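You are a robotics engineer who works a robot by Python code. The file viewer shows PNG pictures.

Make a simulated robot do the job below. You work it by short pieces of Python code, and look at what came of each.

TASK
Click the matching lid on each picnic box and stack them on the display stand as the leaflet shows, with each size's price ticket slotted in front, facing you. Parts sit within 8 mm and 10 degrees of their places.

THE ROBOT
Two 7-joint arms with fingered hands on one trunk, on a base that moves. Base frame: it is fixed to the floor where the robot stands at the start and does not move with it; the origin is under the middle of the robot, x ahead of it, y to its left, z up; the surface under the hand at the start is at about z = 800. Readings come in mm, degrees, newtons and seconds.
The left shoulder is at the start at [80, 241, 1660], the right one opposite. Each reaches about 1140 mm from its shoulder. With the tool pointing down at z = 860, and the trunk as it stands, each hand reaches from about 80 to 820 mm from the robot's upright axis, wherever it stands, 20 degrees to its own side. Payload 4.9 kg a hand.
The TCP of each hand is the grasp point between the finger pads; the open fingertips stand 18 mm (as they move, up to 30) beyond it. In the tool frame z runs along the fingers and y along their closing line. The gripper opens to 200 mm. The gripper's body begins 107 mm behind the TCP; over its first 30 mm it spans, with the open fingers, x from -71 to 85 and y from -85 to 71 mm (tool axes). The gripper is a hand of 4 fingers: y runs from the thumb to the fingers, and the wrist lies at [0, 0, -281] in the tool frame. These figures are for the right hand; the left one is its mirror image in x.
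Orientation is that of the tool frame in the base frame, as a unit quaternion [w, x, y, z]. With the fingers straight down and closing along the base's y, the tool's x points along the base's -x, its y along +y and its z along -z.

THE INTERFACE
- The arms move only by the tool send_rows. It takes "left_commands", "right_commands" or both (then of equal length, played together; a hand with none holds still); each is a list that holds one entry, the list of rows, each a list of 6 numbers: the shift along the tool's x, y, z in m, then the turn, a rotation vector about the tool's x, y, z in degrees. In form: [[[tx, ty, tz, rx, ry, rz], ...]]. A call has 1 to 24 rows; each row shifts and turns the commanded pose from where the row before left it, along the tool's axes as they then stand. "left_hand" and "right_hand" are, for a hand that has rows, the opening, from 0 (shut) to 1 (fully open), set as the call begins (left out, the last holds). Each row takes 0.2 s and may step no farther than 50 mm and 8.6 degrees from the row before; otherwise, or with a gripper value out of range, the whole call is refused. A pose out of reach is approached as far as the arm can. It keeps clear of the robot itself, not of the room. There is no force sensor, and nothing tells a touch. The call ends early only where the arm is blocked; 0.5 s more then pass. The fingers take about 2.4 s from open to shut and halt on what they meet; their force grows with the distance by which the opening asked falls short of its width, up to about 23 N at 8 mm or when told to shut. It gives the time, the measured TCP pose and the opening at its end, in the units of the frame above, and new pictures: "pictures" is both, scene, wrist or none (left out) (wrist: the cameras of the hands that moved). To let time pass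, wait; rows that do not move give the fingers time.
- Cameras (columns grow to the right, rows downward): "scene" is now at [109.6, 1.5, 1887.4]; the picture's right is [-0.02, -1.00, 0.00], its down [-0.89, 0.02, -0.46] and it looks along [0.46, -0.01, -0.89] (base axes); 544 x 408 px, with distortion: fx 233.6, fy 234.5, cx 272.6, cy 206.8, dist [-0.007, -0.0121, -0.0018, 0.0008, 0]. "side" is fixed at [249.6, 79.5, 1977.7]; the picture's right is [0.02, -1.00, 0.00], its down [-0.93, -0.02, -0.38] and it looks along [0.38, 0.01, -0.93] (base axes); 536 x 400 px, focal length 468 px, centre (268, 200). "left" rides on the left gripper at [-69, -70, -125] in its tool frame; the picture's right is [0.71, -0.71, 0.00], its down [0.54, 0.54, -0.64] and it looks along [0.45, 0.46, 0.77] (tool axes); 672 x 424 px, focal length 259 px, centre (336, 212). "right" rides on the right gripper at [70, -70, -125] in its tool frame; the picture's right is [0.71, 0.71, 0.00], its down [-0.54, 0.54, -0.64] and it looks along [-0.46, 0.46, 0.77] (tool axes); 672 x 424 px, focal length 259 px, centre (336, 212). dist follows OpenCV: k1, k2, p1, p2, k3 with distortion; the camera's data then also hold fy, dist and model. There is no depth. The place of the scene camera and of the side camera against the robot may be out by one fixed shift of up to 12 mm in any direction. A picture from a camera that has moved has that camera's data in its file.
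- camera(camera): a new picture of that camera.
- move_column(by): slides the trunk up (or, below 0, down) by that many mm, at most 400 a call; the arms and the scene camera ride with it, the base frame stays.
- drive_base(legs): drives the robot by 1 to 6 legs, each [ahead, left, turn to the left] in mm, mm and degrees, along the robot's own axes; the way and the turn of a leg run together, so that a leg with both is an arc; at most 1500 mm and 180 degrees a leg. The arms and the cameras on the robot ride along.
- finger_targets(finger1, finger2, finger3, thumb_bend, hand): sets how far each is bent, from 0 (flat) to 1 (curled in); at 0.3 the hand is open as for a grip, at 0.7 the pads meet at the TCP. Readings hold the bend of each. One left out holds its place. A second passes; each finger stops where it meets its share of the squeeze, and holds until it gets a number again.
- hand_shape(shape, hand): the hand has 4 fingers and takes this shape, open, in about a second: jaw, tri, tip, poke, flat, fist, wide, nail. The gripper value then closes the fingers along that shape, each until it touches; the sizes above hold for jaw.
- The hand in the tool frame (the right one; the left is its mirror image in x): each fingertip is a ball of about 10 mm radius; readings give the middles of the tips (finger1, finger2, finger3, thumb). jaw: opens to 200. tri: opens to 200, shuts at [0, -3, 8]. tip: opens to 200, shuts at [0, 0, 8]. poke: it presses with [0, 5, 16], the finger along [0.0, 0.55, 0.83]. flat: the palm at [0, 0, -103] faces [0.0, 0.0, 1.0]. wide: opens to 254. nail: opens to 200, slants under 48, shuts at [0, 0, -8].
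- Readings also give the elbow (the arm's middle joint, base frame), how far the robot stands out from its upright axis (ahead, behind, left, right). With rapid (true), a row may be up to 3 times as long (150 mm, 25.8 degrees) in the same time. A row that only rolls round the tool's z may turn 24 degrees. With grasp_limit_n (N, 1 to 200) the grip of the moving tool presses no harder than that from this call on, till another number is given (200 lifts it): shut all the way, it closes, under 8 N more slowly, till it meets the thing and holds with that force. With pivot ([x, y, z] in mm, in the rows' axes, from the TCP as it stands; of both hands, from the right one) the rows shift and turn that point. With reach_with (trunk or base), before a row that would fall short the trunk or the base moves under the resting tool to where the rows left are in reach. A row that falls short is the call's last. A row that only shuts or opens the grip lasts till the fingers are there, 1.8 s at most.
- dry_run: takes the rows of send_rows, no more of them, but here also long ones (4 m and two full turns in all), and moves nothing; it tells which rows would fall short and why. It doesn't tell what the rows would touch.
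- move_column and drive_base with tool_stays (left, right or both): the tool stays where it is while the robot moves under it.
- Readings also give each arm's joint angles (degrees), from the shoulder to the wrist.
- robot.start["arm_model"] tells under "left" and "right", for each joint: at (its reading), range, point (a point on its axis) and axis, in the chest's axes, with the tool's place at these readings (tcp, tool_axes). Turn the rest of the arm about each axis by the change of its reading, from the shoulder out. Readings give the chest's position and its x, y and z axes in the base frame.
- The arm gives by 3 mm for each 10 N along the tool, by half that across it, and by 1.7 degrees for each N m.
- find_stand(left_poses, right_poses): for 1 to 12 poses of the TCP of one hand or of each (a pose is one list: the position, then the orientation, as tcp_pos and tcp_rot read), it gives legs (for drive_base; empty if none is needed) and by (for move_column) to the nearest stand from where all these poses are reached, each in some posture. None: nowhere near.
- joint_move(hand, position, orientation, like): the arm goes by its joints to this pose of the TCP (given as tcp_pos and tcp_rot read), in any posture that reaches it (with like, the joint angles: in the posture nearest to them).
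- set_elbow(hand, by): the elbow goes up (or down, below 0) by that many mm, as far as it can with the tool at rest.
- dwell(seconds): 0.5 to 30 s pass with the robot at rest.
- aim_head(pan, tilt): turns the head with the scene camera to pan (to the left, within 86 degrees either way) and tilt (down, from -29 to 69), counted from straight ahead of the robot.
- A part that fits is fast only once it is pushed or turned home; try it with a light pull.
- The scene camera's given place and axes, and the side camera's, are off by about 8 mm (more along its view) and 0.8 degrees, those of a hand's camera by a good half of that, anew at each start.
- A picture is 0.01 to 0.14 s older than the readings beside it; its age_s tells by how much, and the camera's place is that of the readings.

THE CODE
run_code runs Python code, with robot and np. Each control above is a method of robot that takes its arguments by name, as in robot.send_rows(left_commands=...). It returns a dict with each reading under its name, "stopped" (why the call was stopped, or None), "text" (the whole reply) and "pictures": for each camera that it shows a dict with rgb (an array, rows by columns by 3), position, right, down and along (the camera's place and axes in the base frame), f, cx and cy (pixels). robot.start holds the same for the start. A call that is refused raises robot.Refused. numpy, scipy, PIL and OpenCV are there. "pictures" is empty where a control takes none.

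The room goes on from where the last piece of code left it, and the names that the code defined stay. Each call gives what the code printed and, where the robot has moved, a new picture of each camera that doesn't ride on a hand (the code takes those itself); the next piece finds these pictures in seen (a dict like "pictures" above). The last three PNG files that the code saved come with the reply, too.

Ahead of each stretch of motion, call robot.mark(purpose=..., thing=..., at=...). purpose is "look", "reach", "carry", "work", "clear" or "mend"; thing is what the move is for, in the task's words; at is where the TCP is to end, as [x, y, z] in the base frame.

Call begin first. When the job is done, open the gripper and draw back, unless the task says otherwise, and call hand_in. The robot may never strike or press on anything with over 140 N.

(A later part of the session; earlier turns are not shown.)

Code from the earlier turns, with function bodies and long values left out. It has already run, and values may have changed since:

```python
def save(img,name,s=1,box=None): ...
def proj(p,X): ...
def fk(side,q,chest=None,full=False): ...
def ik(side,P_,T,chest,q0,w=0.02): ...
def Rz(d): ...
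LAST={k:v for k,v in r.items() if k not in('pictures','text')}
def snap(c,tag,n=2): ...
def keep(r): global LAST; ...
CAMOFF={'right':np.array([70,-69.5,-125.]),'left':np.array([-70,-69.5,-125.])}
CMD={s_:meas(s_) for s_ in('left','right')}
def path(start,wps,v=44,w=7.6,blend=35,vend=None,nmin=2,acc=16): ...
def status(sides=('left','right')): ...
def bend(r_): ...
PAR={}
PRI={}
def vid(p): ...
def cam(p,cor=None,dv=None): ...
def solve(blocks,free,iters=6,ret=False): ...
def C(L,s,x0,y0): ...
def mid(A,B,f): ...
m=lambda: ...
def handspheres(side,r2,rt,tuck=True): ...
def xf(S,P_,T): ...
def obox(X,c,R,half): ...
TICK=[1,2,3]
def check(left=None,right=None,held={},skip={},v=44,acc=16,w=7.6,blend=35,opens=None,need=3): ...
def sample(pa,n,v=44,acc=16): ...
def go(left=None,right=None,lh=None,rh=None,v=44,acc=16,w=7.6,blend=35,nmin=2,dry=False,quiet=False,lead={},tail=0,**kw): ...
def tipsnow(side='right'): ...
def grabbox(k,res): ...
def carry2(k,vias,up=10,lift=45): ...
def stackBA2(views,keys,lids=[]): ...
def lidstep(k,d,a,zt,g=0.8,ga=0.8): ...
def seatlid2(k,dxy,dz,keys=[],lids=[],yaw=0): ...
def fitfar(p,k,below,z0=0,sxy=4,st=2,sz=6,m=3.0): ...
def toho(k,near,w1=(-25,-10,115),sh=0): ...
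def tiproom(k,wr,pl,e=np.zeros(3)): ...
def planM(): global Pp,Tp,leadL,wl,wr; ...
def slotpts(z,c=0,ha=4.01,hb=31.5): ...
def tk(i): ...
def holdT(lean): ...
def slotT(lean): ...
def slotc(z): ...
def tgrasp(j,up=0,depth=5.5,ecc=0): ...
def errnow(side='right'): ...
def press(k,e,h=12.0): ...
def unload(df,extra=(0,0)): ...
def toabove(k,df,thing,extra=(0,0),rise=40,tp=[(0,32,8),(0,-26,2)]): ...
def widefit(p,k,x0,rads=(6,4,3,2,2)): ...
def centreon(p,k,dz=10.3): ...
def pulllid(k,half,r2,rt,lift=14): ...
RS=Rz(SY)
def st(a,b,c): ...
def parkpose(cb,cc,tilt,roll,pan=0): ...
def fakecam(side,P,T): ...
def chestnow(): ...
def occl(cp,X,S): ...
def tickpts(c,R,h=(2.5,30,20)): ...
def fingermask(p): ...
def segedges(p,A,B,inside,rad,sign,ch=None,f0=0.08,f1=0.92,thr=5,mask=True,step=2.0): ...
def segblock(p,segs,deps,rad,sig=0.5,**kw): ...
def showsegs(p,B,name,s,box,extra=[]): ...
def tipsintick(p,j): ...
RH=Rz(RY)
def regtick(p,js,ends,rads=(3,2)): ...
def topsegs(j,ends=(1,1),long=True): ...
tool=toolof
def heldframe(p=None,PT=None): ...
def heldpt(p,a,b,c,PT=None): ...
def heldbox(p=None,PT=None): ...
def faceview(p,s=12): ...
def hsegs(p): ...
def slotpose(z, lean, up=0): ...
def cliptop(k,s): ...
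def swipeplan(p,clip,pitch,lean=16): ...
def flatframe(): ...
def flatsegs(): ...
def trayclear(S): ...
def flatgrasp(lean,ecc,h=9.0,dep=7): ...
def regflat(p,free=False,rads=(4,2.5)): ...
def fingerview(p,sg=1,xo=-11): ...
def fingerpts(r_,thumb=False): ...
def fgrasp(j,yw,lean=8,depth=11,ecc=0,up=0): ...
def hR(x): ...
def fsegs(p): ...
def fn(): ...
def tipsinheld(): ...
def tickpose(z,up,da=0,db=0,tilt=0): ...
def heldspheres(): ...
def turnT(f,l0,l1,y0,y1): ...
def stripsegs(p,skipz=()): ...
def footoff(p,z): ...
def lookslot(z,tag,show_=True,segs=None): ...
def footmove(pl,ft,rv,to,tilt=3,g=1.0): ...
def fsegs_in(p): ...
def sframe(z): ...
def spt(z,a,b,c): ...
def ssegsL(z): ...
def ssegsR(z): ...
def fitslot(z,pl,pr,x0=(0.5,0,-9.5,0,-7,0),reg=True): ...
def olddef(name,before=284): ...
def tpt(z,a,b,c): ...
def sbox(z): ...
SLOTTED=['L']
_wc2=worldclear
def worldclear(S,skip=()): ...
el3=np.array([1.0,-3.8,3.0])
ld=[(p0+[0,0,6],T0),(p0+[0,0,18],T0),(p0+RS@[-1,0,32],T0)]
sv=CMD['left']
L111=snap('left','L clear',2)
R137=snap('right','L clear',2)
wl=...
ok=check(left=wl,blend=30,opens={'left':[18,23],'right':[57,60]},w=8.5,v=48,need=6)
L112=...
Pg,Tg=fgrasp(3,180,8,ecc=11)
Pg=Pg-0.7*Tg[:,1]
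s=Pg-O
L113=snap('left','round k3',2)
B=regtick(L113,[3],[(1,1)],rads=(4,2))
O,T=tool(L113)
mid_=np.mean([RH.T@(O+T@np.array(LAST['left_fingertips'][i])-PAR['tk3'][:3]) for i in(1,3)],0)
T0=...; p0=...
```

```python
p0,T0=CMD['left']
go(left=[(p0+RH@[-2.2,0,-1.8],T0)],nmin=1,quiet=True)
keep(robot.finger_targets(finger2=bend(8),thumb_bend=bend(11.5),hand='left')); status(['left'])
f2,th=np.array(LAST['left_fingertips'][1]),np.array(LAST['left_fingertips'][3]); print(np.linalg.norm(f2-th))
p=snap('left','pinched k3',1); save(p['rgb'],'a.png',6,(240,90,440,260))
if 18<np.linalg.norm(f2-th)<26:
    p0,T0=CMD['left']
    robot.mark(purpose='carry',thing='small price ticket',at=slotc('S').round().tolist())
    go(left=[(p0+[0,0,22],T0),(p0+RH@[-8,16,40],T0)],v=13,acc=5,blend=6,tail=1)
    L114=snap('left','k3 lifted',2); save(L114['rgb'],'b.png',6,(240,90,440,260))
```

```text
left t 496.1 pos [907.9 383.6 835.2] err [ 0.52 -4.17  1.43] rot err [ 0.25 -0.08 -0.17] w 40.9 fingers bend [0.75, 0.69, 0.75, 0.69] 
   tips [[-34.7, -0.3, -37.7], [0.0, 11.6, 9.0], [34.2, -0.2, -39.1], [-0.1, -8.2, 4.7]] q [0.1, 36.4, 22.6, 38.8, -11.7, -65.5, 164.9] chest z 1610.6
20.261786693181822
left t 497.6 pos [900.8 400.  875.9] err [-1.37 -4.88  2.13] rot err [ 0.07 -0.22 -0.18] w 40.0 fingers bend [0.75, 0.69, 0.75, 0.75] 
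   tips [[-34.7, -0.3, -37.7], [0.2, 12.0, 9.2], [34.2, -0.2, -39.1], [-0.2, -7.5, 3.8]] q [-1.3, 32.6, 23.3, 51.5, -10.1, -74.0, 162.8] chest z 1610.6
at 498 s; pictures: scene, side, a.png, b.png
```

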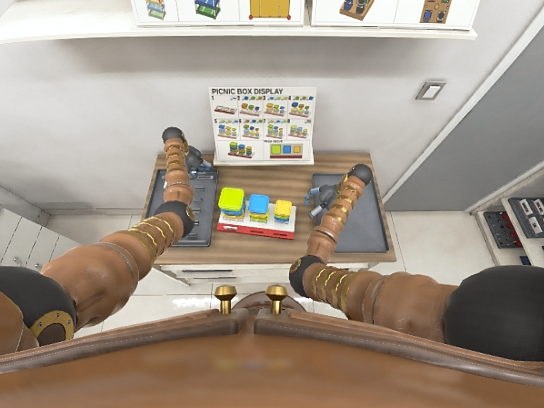

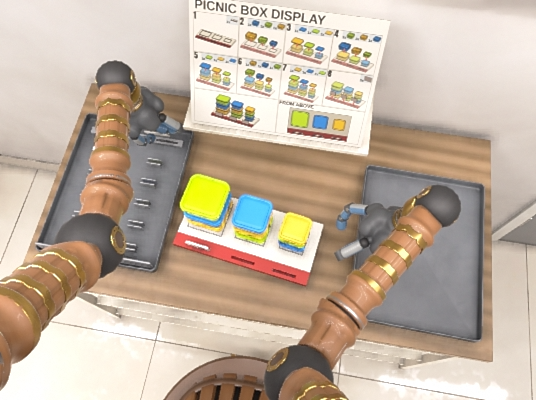

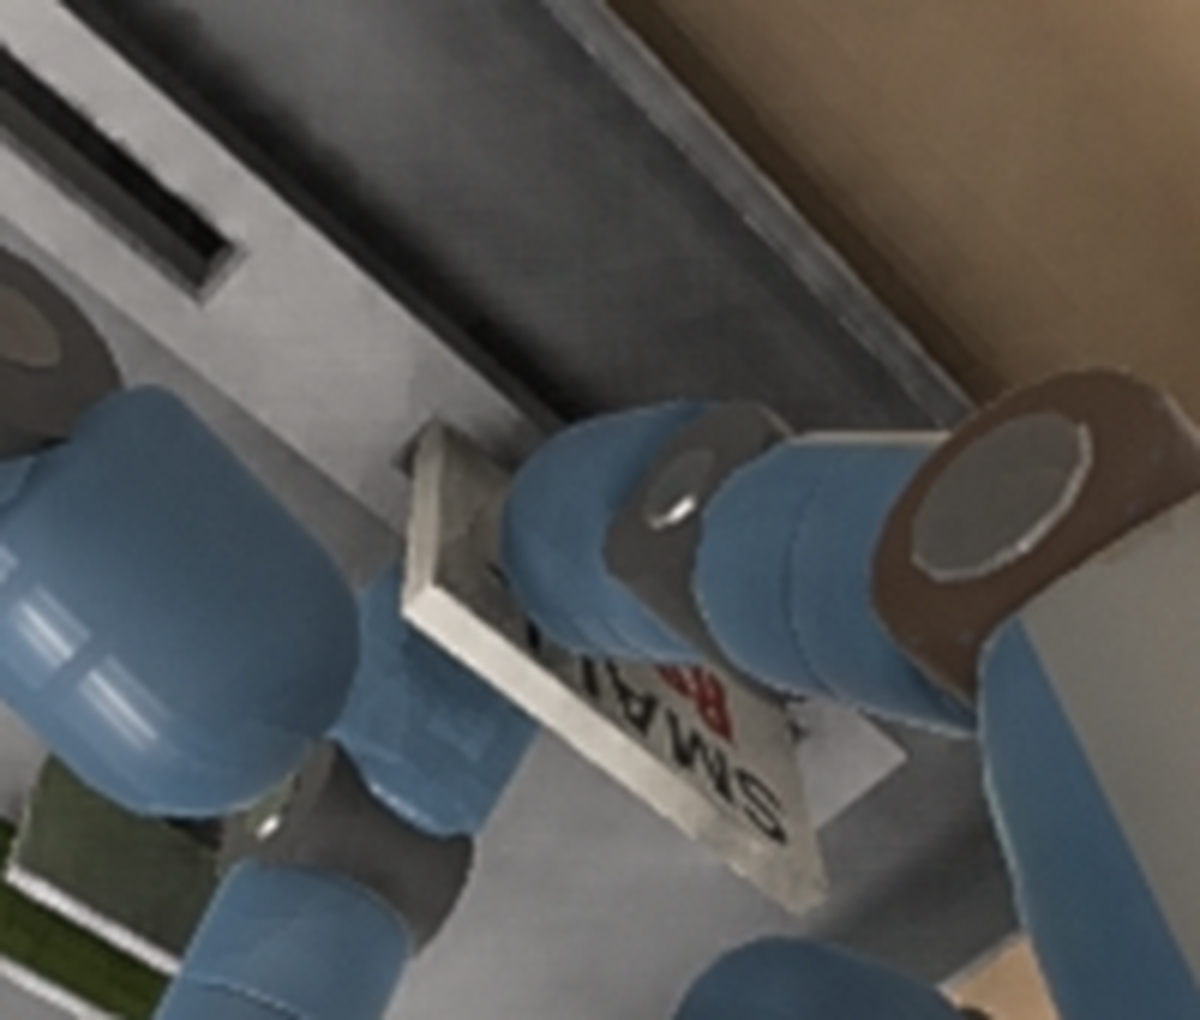

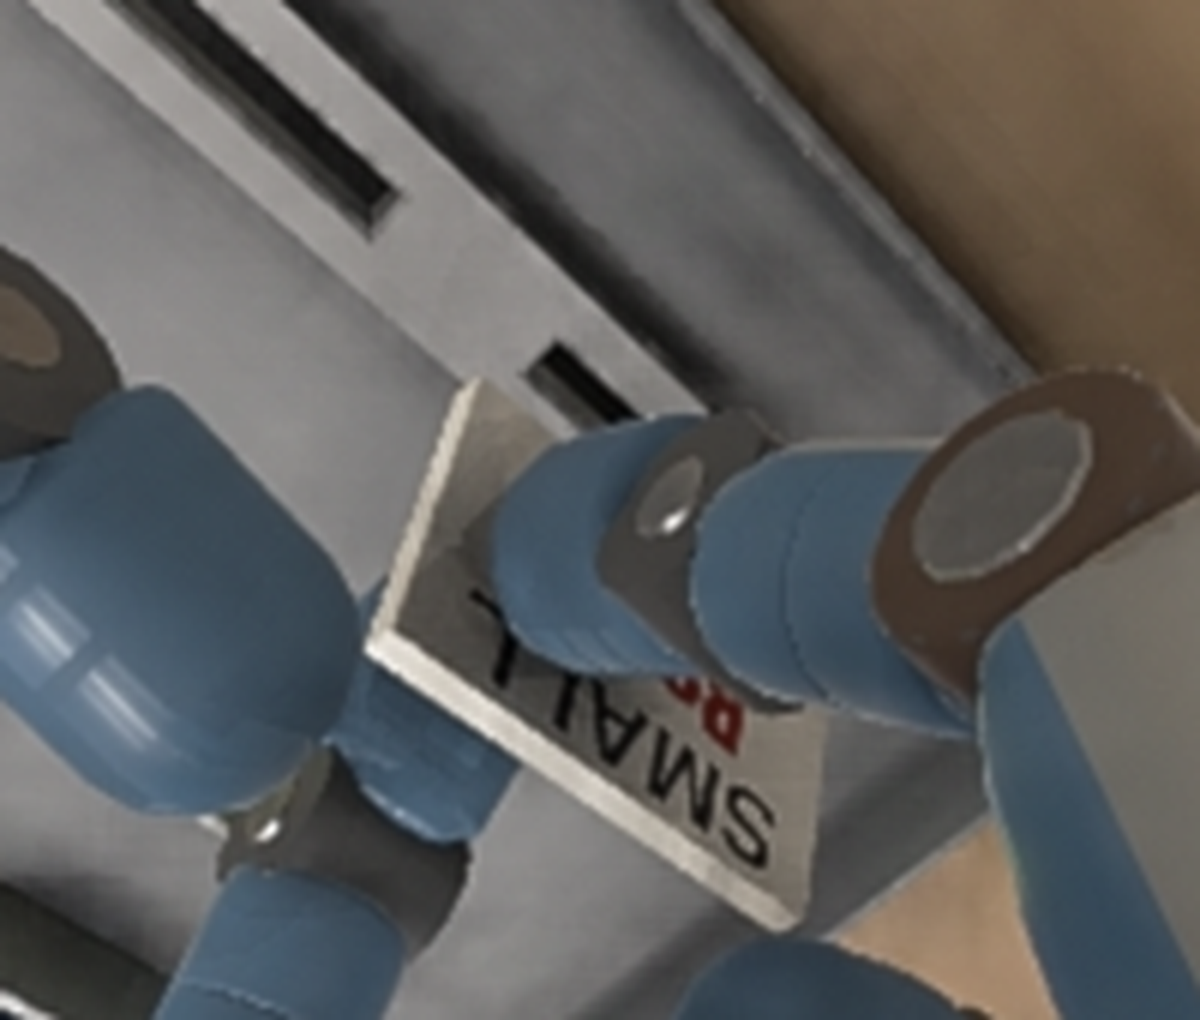

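```python
def fsegs3(p):
    f=lambda a,b,c:heldpt(p,a,b,c)
    return [(f(1,1,1),f(1,-1,1),f(1,0,.5),0,dict(f0=.03,f1=.2,ch=(1,0,-.8),step=1,thr=2)),
            (f(-1,1,1),f(-1,1,0),f(1,0,.5),1,dict(f0=.08,f1=.92,mask=False)),
            (f(-1,1,0),f(-1,-1,0),f(1,0,.5),1,dict(f0=.05,f1=.95,mask=False,ch=(1,0,-.3))),
            (f(1,1,0),f(1,-1,0),f(-1,0,0),1,dict(f0=.05,f1=.95,mask=False)),
            (f(1,-1,0),f(1,-1,1),f(1,0,.5),1,dict(f0=.03,f1=.7,ch=(1,0,-.8),thr=1.5,step=1))]
PAR['h']=np.array([12,0,14,17,0,0.]); PRI['h']=(PAR['h'].copy(),np.array([4,4,4,15,8,8]))
pts=np.array(C([(481,378),(463,386),(366,649),(386,629),(806,912),(786,932)],6,240,90))
def fn(): return (proj(cam(L114),[heldpt(L114,*x) for x in((1,1,1),(-1,1,1),(-1,1,0),(1,1,0),(1,-1,0),(-1,-1,0))])-pts).ravel()/0.7
solve([(fn,['h'],5)],['h'],8); print(PAR['h'],fn())
for rad in(2,1.5):
    b=segblock(L114,lambda:fsegs3(L114),['h','tdim'],rad); sd=solve([b,(fn,['h'],2)],['h'],6)
print(PAR['h'],sd['h'],np.bincount(b[0].idx),np.median(np.abs(b[0]()))); tipsinheld(); showsegs(L114,[b],'a.png',8,(285,135,405,260))
TICK[:]=[]
for up in(8,-10):
    for tilt in(0,2,4):
        P_,T_=tickpose('S',up,tilt=tilt); S=xf(handspheres('left',12,8),P_,T_); print(up,tilt,P_.round(),worldclear(S))
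```

```text
[13.51  0.01 13.26 16.19 -4.   -0.13] [ 1.   -1.6  -0.66  1.91 -0.98  0.13  0.63 -0.04  1.3   0.69 -1.34 -1.08]
[13.32  0.56 12.75 15.04 -2.44  0.03] [0.23 0.23 0.41 0.32 0.31 0.29] [ 8 18 37 36 29] 0.18093085116639207
tips in ticket (a,b,c from centre) [array([-9.6, 13.5,  6.4]), array([10.7, 13.1,  6.5])]
8 0 [519.  27. 857.] (4.0, 'stackS')
8 2 [518.  27. 857.] (7.1, 'stackS')
8 4 [517.  28. 857.] (10.3, 'stackS')
-10 0 [519.  27. 839.] (4.0, 'stackS')
-10 2 [518.  27. 839.] (7.1, 'stackS')
-10 4 [517.  28. 839.] (10.3, 'stackS')
at 498 s; pictures: a.png
```

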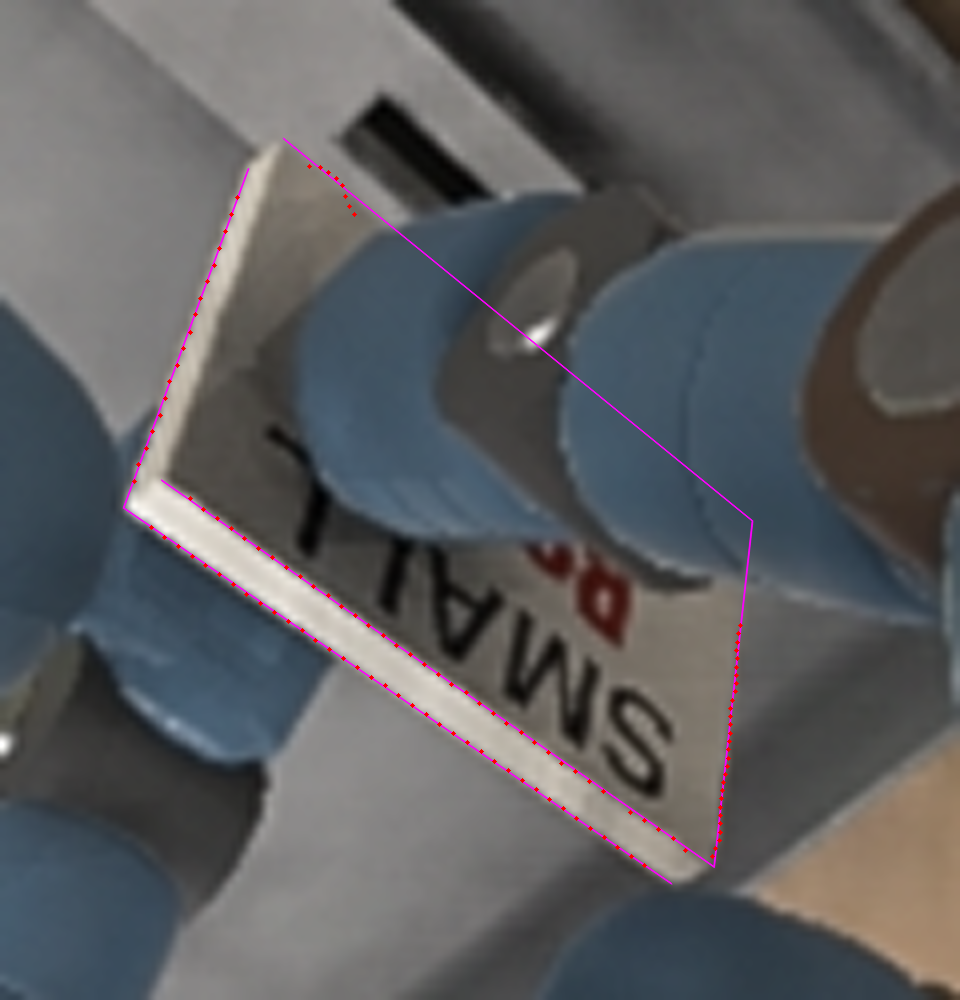

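```python
el=np.array([1.0,-0.5,-1.0])
Pe,Te=tickpose('S',11,da=-3,tilt=3.5); p0,T0=CMD['left']
wl=[(np.array([845,430,912]),turnT(0.10,8,19,180,0)),(np.array([680,440,925]),turnT(0.36,8,19,180,0)),(np.array([530,350,925]),turnT(0.60,8,19,180,0)),(np.array([495,170,912]),turnT(0.84,8,19,180,0)),(Pe-el+RS@[-22,16,24],mid(turnT(0.96,8,19,180,0),Te,0.4)),(Pe-el,Te)]
print(check(left=wl,blend=40,held={'left':heldspheres()},opens={'left':[12,8],'right':[57,60]},w=8.5,v=49,need=10)); go(left=wl,blend=40,w=8.5,v=49,dry=True)
CH=chestnow(); ql,er=ik('left',Pe,Te,CH,np.array([-35,-20,10,100,-10,-55,25.])); print(ql.round(),er)
def armpts(side,q):
    P_,T_,pts,ax=fk(side,q,CH,True); K=[pts[1],pts[3],pts[5],P_-T_[:,2]*130]; return np.vstack([np.linspace(a,b,12) for a,b in zip(K[:-1],K[1:])]),K
A,KA=armpts('left',ql); Bq,KB=armpts('right',np.array(LAST['right_joint angles'])); print(np.round(KA),np.round(KB),np.linalg.norm(A[:,None]-Bq[None],axis=2).min(),np.linalg.norm(Bq-(Pe+Te@CAMOFF['left']),axis=1).min())
```

```text
25 rows {'left': (13.6, 'stackS', 25), 'hands': (48.2, '((81), (57))', 25), 'left load': (24.3, 'table', 25)}
True
25 rows: in reach
[-44.  -5.  -1.  95. -11. -76.  36.] 0.005875692767878032
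[[ 188.  399. 1611.]
 [ 190.  394. 1162.]
 [ 430.   58. 1126.]
 [ 475.   42.  983.]] [[ 107.  -76. 1610.]
 [ 258.   25. 1200.]
 [ 571. -245. 1160.]
 [ 570. -184. 1022.]] 151.01149989964262 240.76339913885397
at 498 s; pictures: scene, side
```

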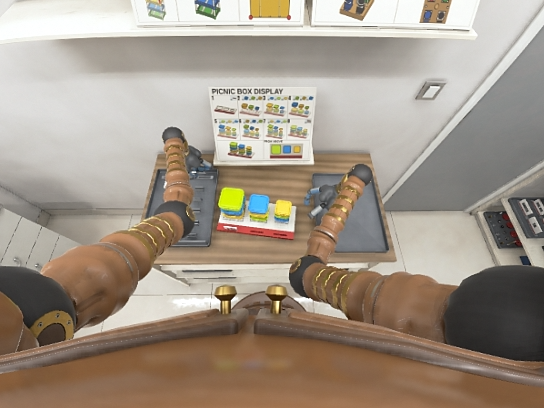

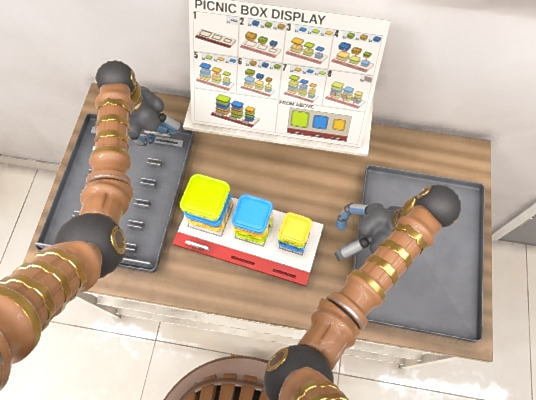

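```python
go(left=wl,blend=40,w=8.55,v=49.5,tail=0)
L115,R138,ft,rv=lookslot('S','over slot S',segs=fsegs3); save(R138['rgb'],'c.png',2)
```

```text
left t 504.3 pos [513.5  27.7 859.7] err [-0.07 -1.24 -0.99] rot err [ 0.15 -0.22 -0.36] w 39.9 fingers bend [0.75, 0.69, 0.75, 0.76] 
   tips [[-34.7, -0.3, -37.7], [0.2, 12.0, 9.2], [34.2, -0.2, -39.1], [-0.2, -7.5, 3.8]] q [-37.8, -4.7, -7.0, 95.6, -11.8, -75.7, 35.8] chest z 1610.4
h [13.2   0.01 11.55 14.68 -4.02 -0.68] dv [ 1.17 -0.12 -0.34]
foot from slot (a,b,up) [-3.2  -0.11 12.73] roll,pitch(+ top away),yaw [ 0.82 -4.02  1.28]
at 504 s; pictures: scene, side, a.png, b.png, c.png
```

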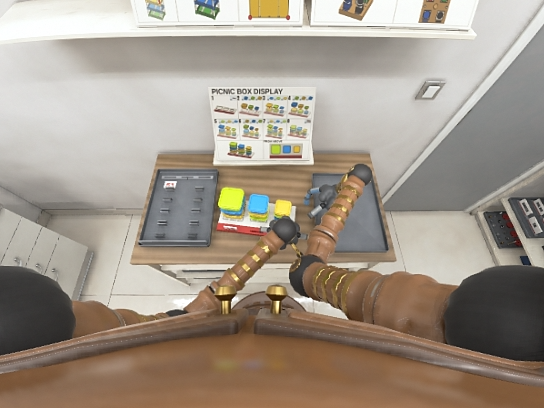

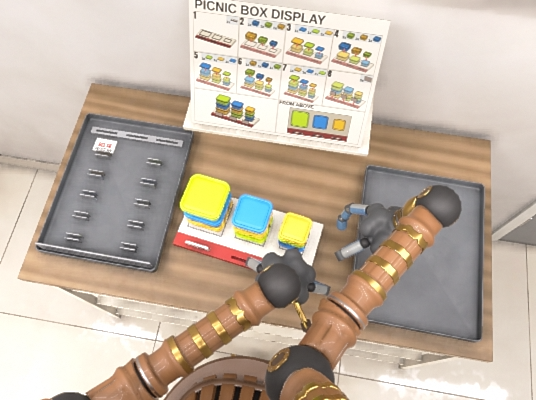

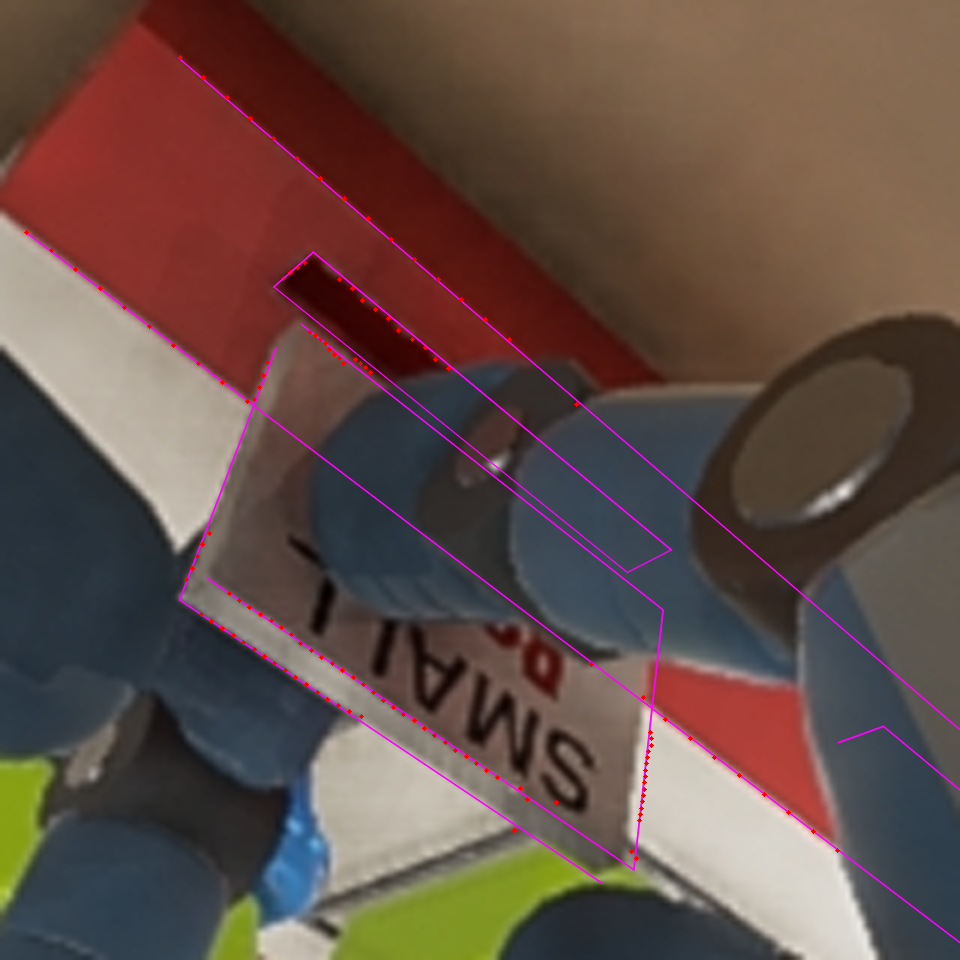

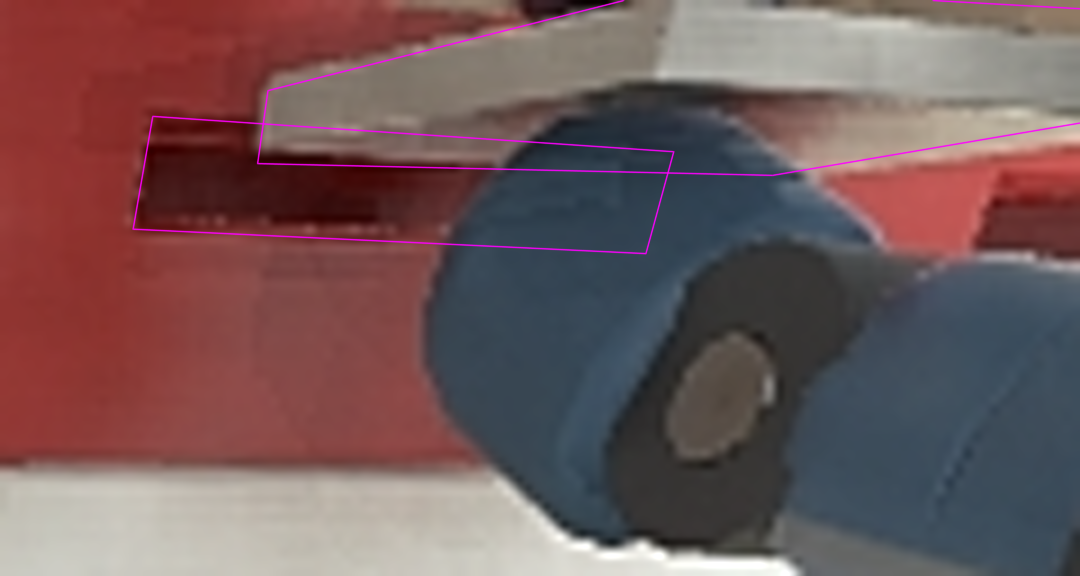

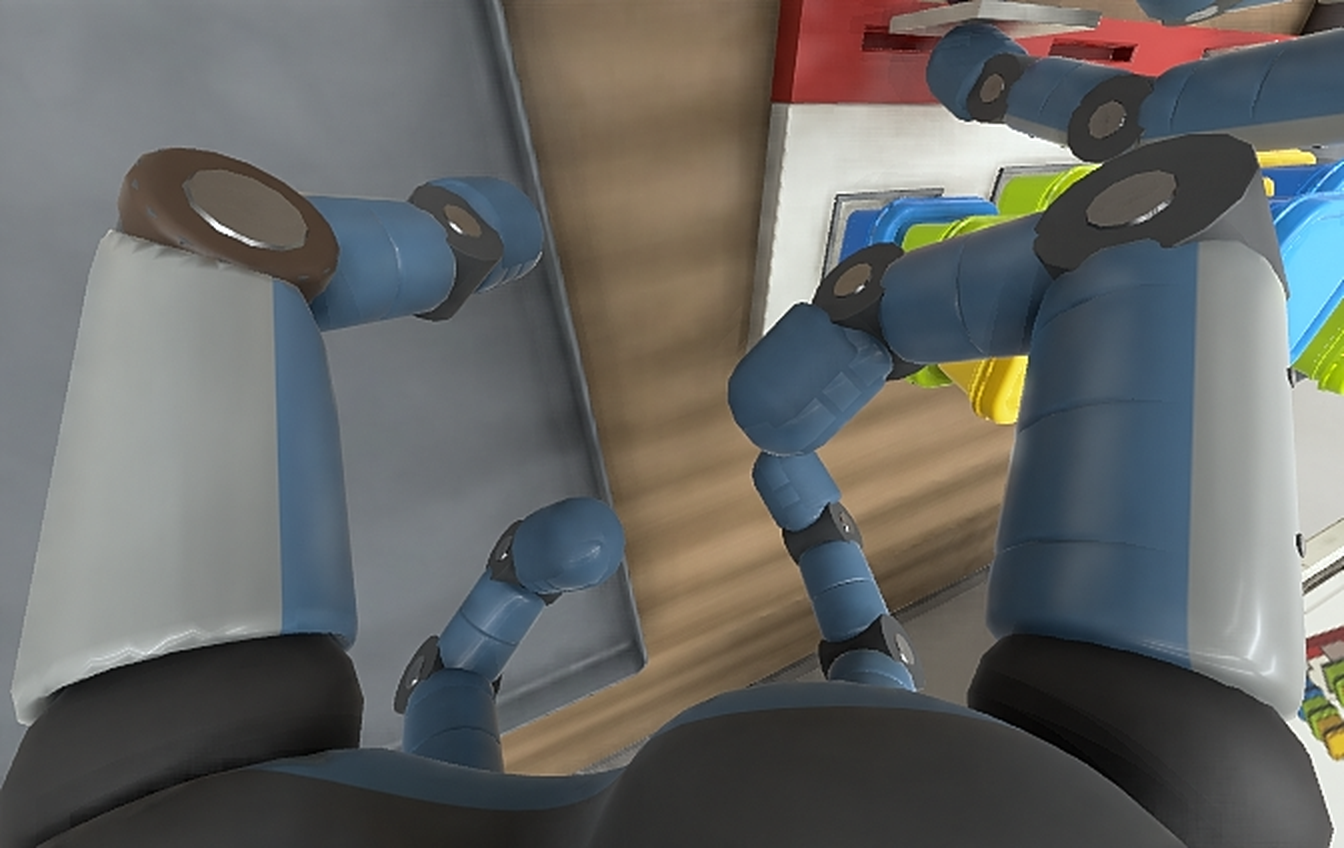

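```python
def hsegsR(pl):
    f=lambda a,b,c:heldpt(pl,a,b,c); kw=dict(ch=(0,.6,.4),step=1,mask=True,thr=4)
    return [(f(1,1,0),f(1,1,1),f(-1,1,.5),1,dict(kw,f0=.45,f1=.95)),(f(1,1,0),f(1,-1,0),f(-1,0,0),1,dict(kw,f0=.55)),(f(-1,1,0),f(-1,-1,0),f(1,0,0),1,dict(kw,mask=False,f1=.7)),
            (f(1,1,1),f(-1,1,1),f(0,1,0),1,dict(kw,f0=.25,f1=.75,step=.5)),(f(-1,1,1),f(-1,-1,1),f(1,0,0),1,dict(kw,f0=.05,f1=.95)),(f(1,1,0),f(-1,1,0),f(0,0,0),1,dict(kw,f0=.3,f1=.7,step=.5))]
def joint(pl,pr,z,segs,prior):
    PRI['h']=prior
    for rad in(2,1.5):
        b=segblock(pl,lambda:segs(pl),['h','tdim'],rad); br=segblock(pr,lambda:hsegsR(pl),['h','tdim',vid(pl)],rad,sig=0.35)
        bs=segblock(pl,lambda:stripsegs(pl),[],2); sd=solve([b,br,bs],['h',vid(pl)],6)
    print('h',PAR['h'],'dv',PAR[vid(pl)][:3],np.bincount(br[0].idx),np.median(np.abs(br[0]())).round(2),np.median(np.abs(b[0]())).round(2))
    u=proj(cam(pr),slotc(z))[0].astype(int); x0=min(u[0]-40,672-130); showsegs(pr,[br],'b.png',9,(x0,0,x0+130,56),[('line',slotpts(z))])
    return footoff(pl,z)
HP=(np.array([13.3,0.5,12.7,15,-2.5,0]),np.array([.7,.7,.8,2,1,.8]))
ft,rv=joint(L115,R138,'S',fsegs3,HP)
P_,T_=footmove(L115,ft,rv,(0,0,3.0),tilt=3.5); print(P_-CMD['left'][0])
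if np.abs(ft-[-3.6,0,12.3]).max()<2:
    go(left=[(P_,T_)],v=6,acc=4,tail=1)
    L116,R139,ft,rv=lookslot('S','at slot S',segs=fsegs3); ft,rv=joint(L116,R139,'S',fsegs3,HP)
```

```text
h [13.09 -0.36 11.54 16.05 -3.59 -0.25] dv [ 1.52 -0.23 -0.64] [23  0 37  8 23  6] 0.29 0.24
foot from slot (a,b,up) [-3.69 -0.37 12.26] roll,pitch(+ top away),yaw [ 0.5  -2.62  0.79]
[ 3.11 -0.22 -9.22]
left t 505.1 pos [517.5  28.6 848.6] err [ 0.82 -0.12 -2.87] rot err [ 0.25 -0.09 -0.32] w 39.9 fingers bend [0.75, 0.69, 0.75, 0.76] 
   tips [[-34.7, -0.3, -37.7], [0.2, 12.0, 9.2], [34.2, -0.2, -39.1], [-0.2, -7.5, 3.8]] q [-37.5, -5.0, -6.8, 94.3, -11.7, -73.0, 34.9] chest z 1610.4
h [11.72 -1.98  9.71 17.82 -2.29  0.8 ] dv [-0.47 -0.74 -0.49]
foot from slot (a,b,up) [-3.36 -0.29  3.34] roll,pitch(+ top away),yaw [-0.93 -1.56 -1.28]
h [11.86 -1.85  9.94 17.88 -2.01  0.96] dv [-1.25 -0.73  0.37] [ 0  0 14  2 11] 0.63 0.29
foot from slot (a,b,up) [-3.96 -0.52  3.95] roll,pitch(+ top away),yaw [-1.11 -1.46 -1.57]
at 505 s; pictures: scene, side, a.png, b.png
```

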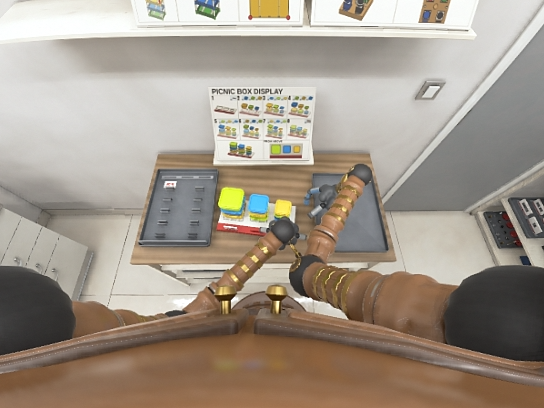

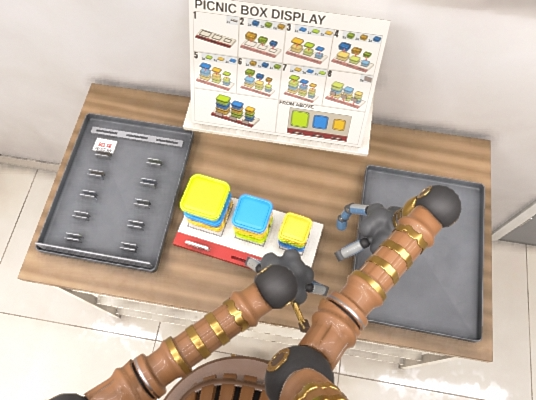

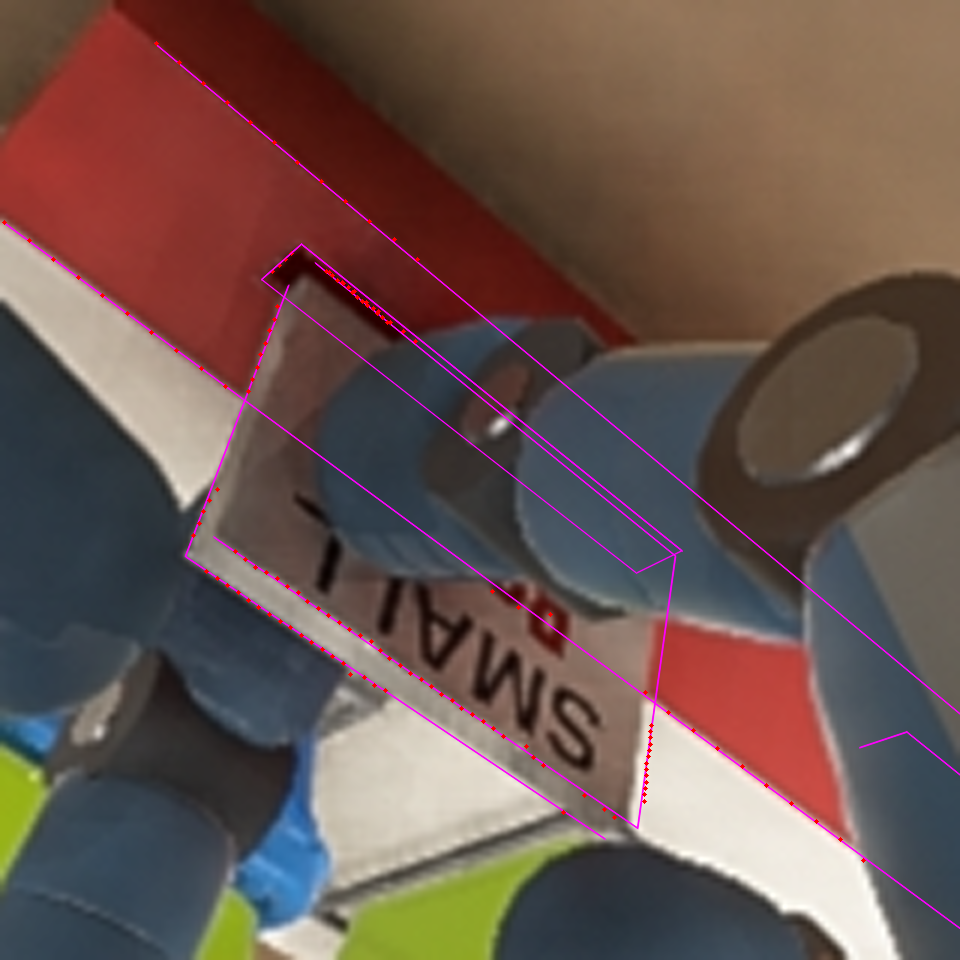

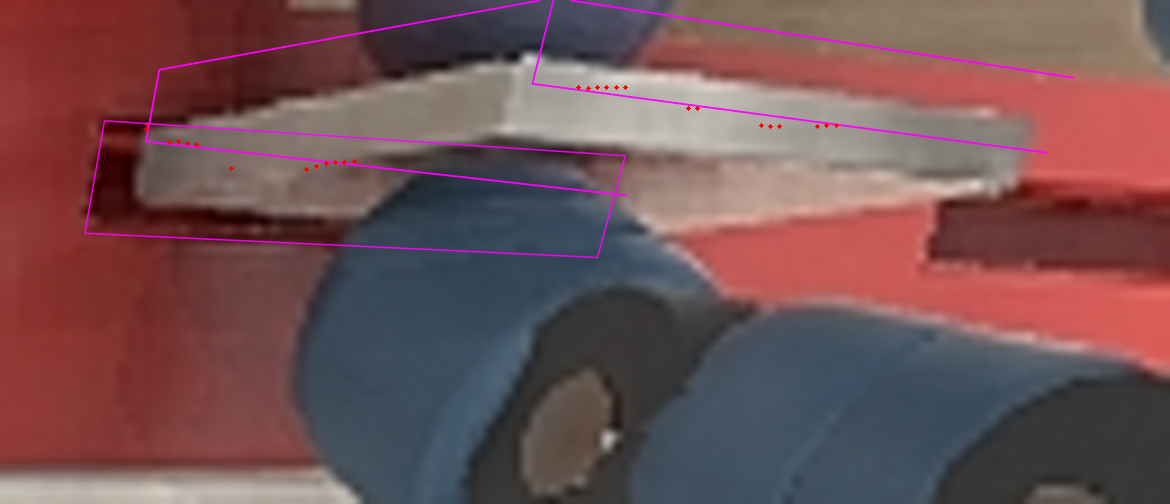

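```python
def fsegs3b(p):
    L=fsegs3(p); f=lambda a,b,c:heldpt(p,a,b,c)
    L[0]=(f(1,1,1),f(1,-1,1),f(1,0,.5),1,dict(f0=.03,f1=.2,ch=(0,.5,.5),step=1,thr=4)); L[4]=L[4][:3]+(-1,dict(f0=.08,f1=.4,step=1)); return L
PAR['h']=np.array([13.2,0.1,12.0,15.5,-3,0]); PAR[vid(L116)][:]=0
for rad in(3,2): bs=segblock(L116,lambda:stripsegs(L116),[],rad); solve([bs],[vid(L116)],5)
print(PAR[vid(L116)]); footoff(L116,'S')
ft,rv=joint(L116,R139,'S',fsegs3b,HP)
u=proj(cam(L116),slotc('S'))[0].astype(int); showsegs(L116,[segblock(L116,lambda:fsegs3b(L116),['h'],1.5)],'a.png',6,(u[0]-80,u[1]-70,u[0]+80,u[1]+90),[('line',slotpts('S'))])
```

```text
[-0.47 -0.74 -0.49 -0.02  0.03 -0.03]
foot from slot (a,b,up) [0.27 1.25 1.91] roll,pitch(+ top away),yaw [-0.28 -3.88 -0.55]
h [13.03  0.39 12.51 16.02 -2.45  0.21] dv [-1.06 -0.96  0.09] [21 21 35  7 21  7] 0.38 0.24
foot from slot (a,b,up) [-0.08  0.75  2.08] roll,pitch(+ top away),yaw [-0.4  -3.33 -1.09]
at 505 s; pictures: b.png, a.png
```

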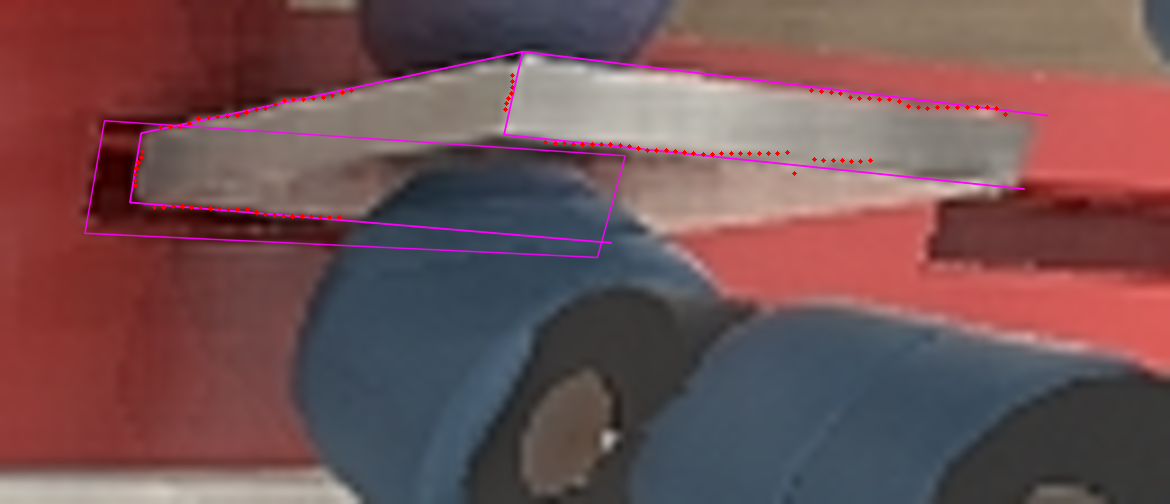

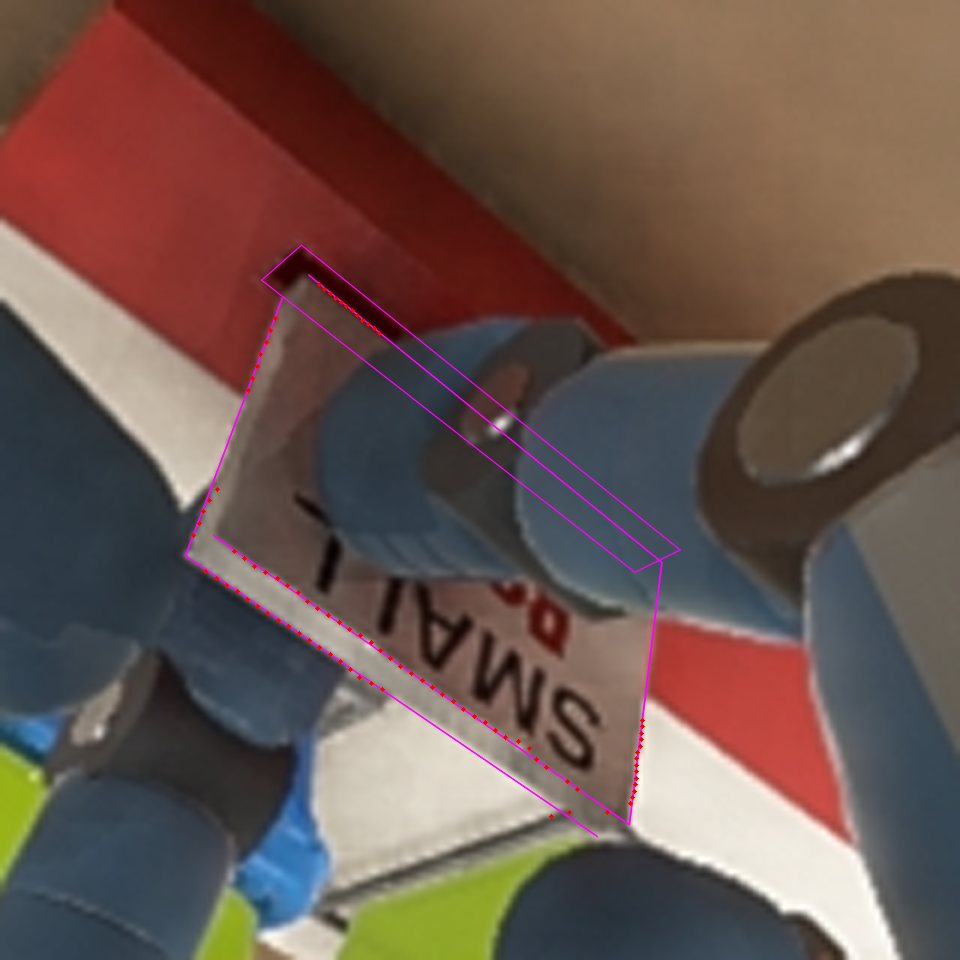

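```python
p0,T0=CMD['left']; s=RS@[0.2,-0.8,0]; T1=Rz(0.8)@T0
go(left=[(p0+s+[0,0,-1.0],T1),(p0+s+[0,0,-8.0],T1)],v=4,acc=3,blend=1,quiet=True)
pl=snap('left','in slot S',1); pr=snap('right','in slot S',1); print(errnow('left'),LAST['left_fingertips'])
d=np.abs(pl['rgb'][225:245,340:375].astype(float)-L116['rgb'][225:245,340:375]).mean(); print('ticket patch change',d)
save(pl['rgb'],'a.png',6,(270,100,430,270)); save(pr['rgb'],'b.png',9,(420,0,550,56))
```

```text
[ 0.16 -1.4  -2.07] [[-34.7, -0.3, -37.7], [0.2, 12.0, 9.2], [34.2, -0.2, -39.1], [0.3, -7.3, 2.6]]
ticket patch change 13.797142857142857
at 506 s; pictures: scene, side, a.png, b.png
```

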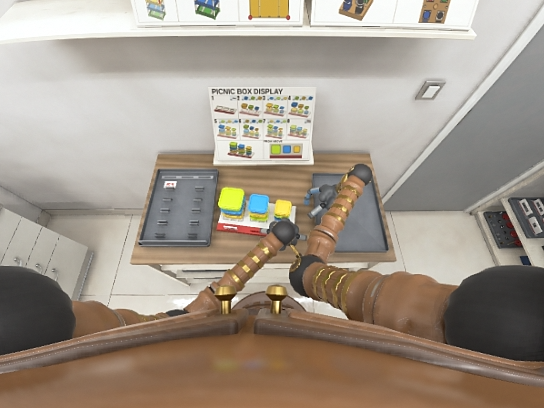

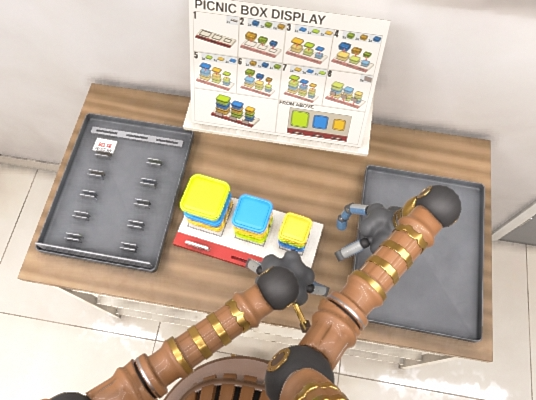

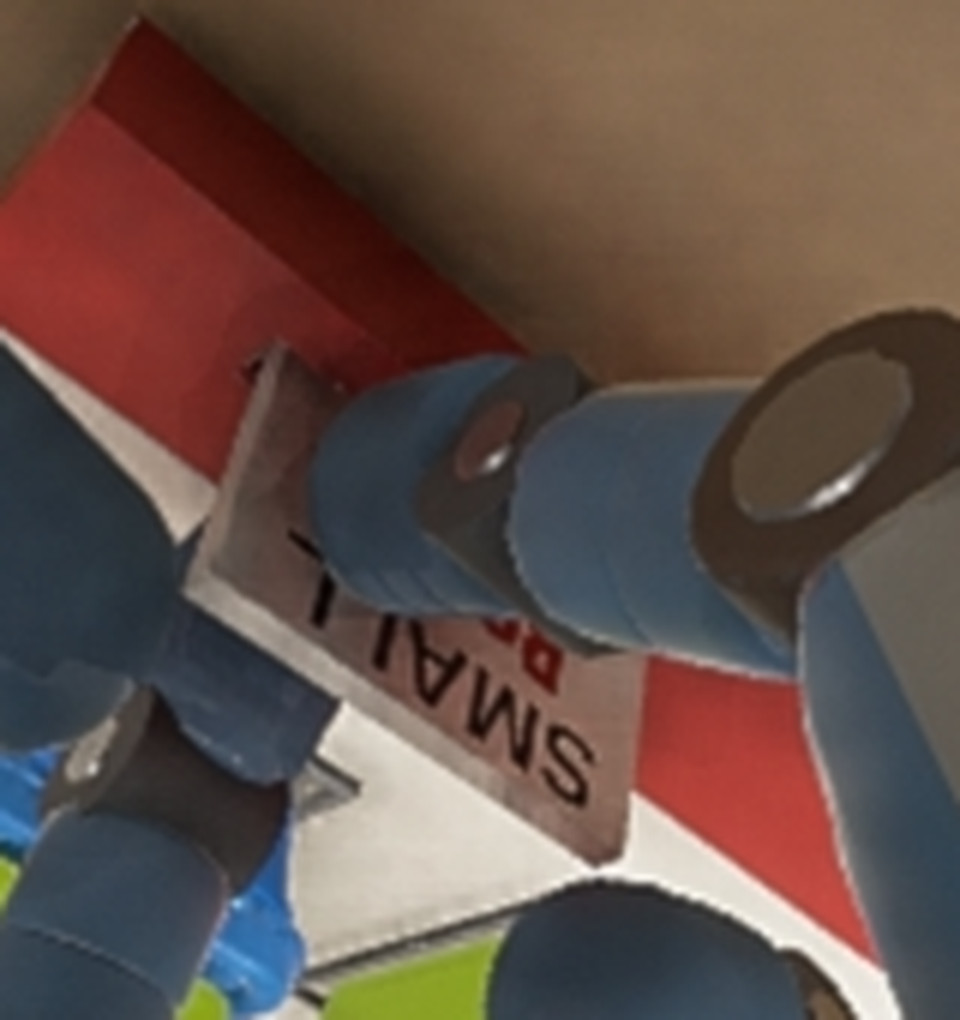

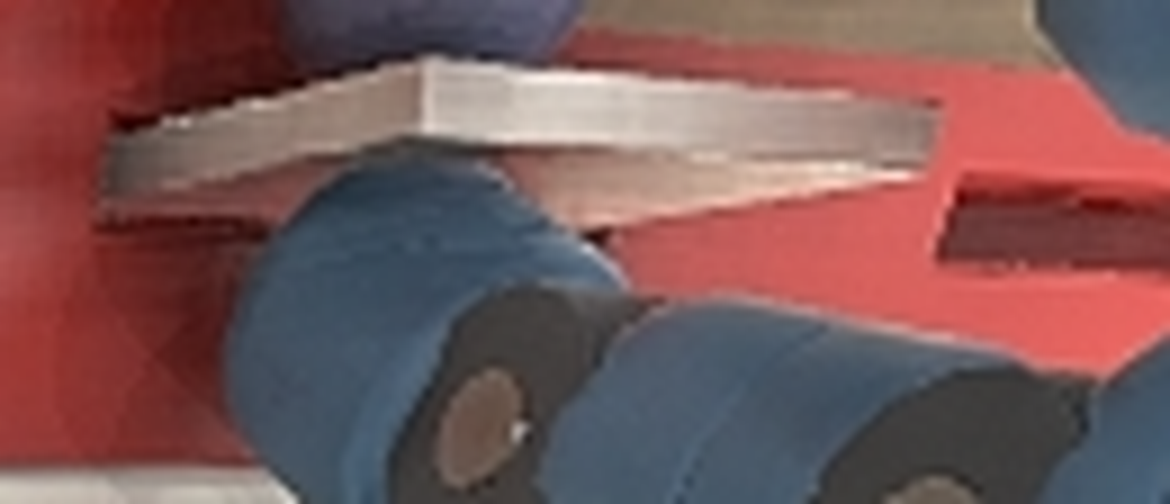

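```python
p0,T0=CMD['left']
robot.mark(purpose='work',thing='small price ticket (push home)',at=(p0+[0,0,-6.5]).round().tolist())
go(left=[(p0+RS@[1.0,0,-6.5],T0)],v=3.5,acc=3,tail=1)
p0,T0=CMD['left']
robot.mark(purpose='clear',thing='small price ticket',at=(p0+[0,0,32]).round().tolist())
keep(robot.finger_targets(finger2=bend(17),thumb_bend=bend(18),hand='left')); status(['left'])
L117=snap('left','S free',2); R140=snap('right','S free',2)
B=fitslot('S',None,R140,x0=(0,0,-10.5,0,-3,0)); showsegs(R140,B,'b.png',9,(420,0,550,56)); save(L117['rgb'],'a.png',6,(270,100,430,270))
O,T=tool(L117); print([(RS.T@(O+T@np.array(LAST['left_fingertips'][i])-slotc('S'))).round(1) for i in(1,3)])
```

```text
left t 507.1 pos [517.8  25.6 835.4] err [ 0.21 -2.   -1.57] rot err [ 0.26 -0.24 -0.36] w 39.1 fingers bend [0.75, 0.69, 0.75, 0.76] 
   tips [[-34.7, -0.3, -37.7], [0.2, 12.0, 9.2], [34.2, -0.2, -39.1], [0.3, -7.3, 2.6]] q [-37.5, -4.4, -7.0, 91.8, -12.1, -71.3, 36.5] chest z 1610.5
left t 508.3 pos [516.9  26.8 835.4] err [-0.69 -0.8  -1.57] rot err [ 0.29 -0.08 -0.37] w 46.6 fingers bend [0.75, 0.68, 0.75, 0.65] 
   tips [[-34.7, -0.3, -37.7], [1.4, 15.6, 7.4], [34.2, -0.2, -39.1], [0.2, -22.5, 7.2]] q [-37.5, -4.4, -7.0, 91.7, -12.1, -71.3, 36.5] chest z 1610.4
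S foot (a,b,up), roll,pitch,yaw [  0.12   0.11 -11.76  -0.09   0.08  -0.07] +- [0.34 0.58 0.54 0.33 0.49 0.21] [([22, 48, 35, 6, 7], np.float64(0.26))]
[array([ 11.8, -13.3,  17.1]), array([-24.2, -12.7,   4.6])]
at 508 s; pictures: scene, side, b.png, a.png
```

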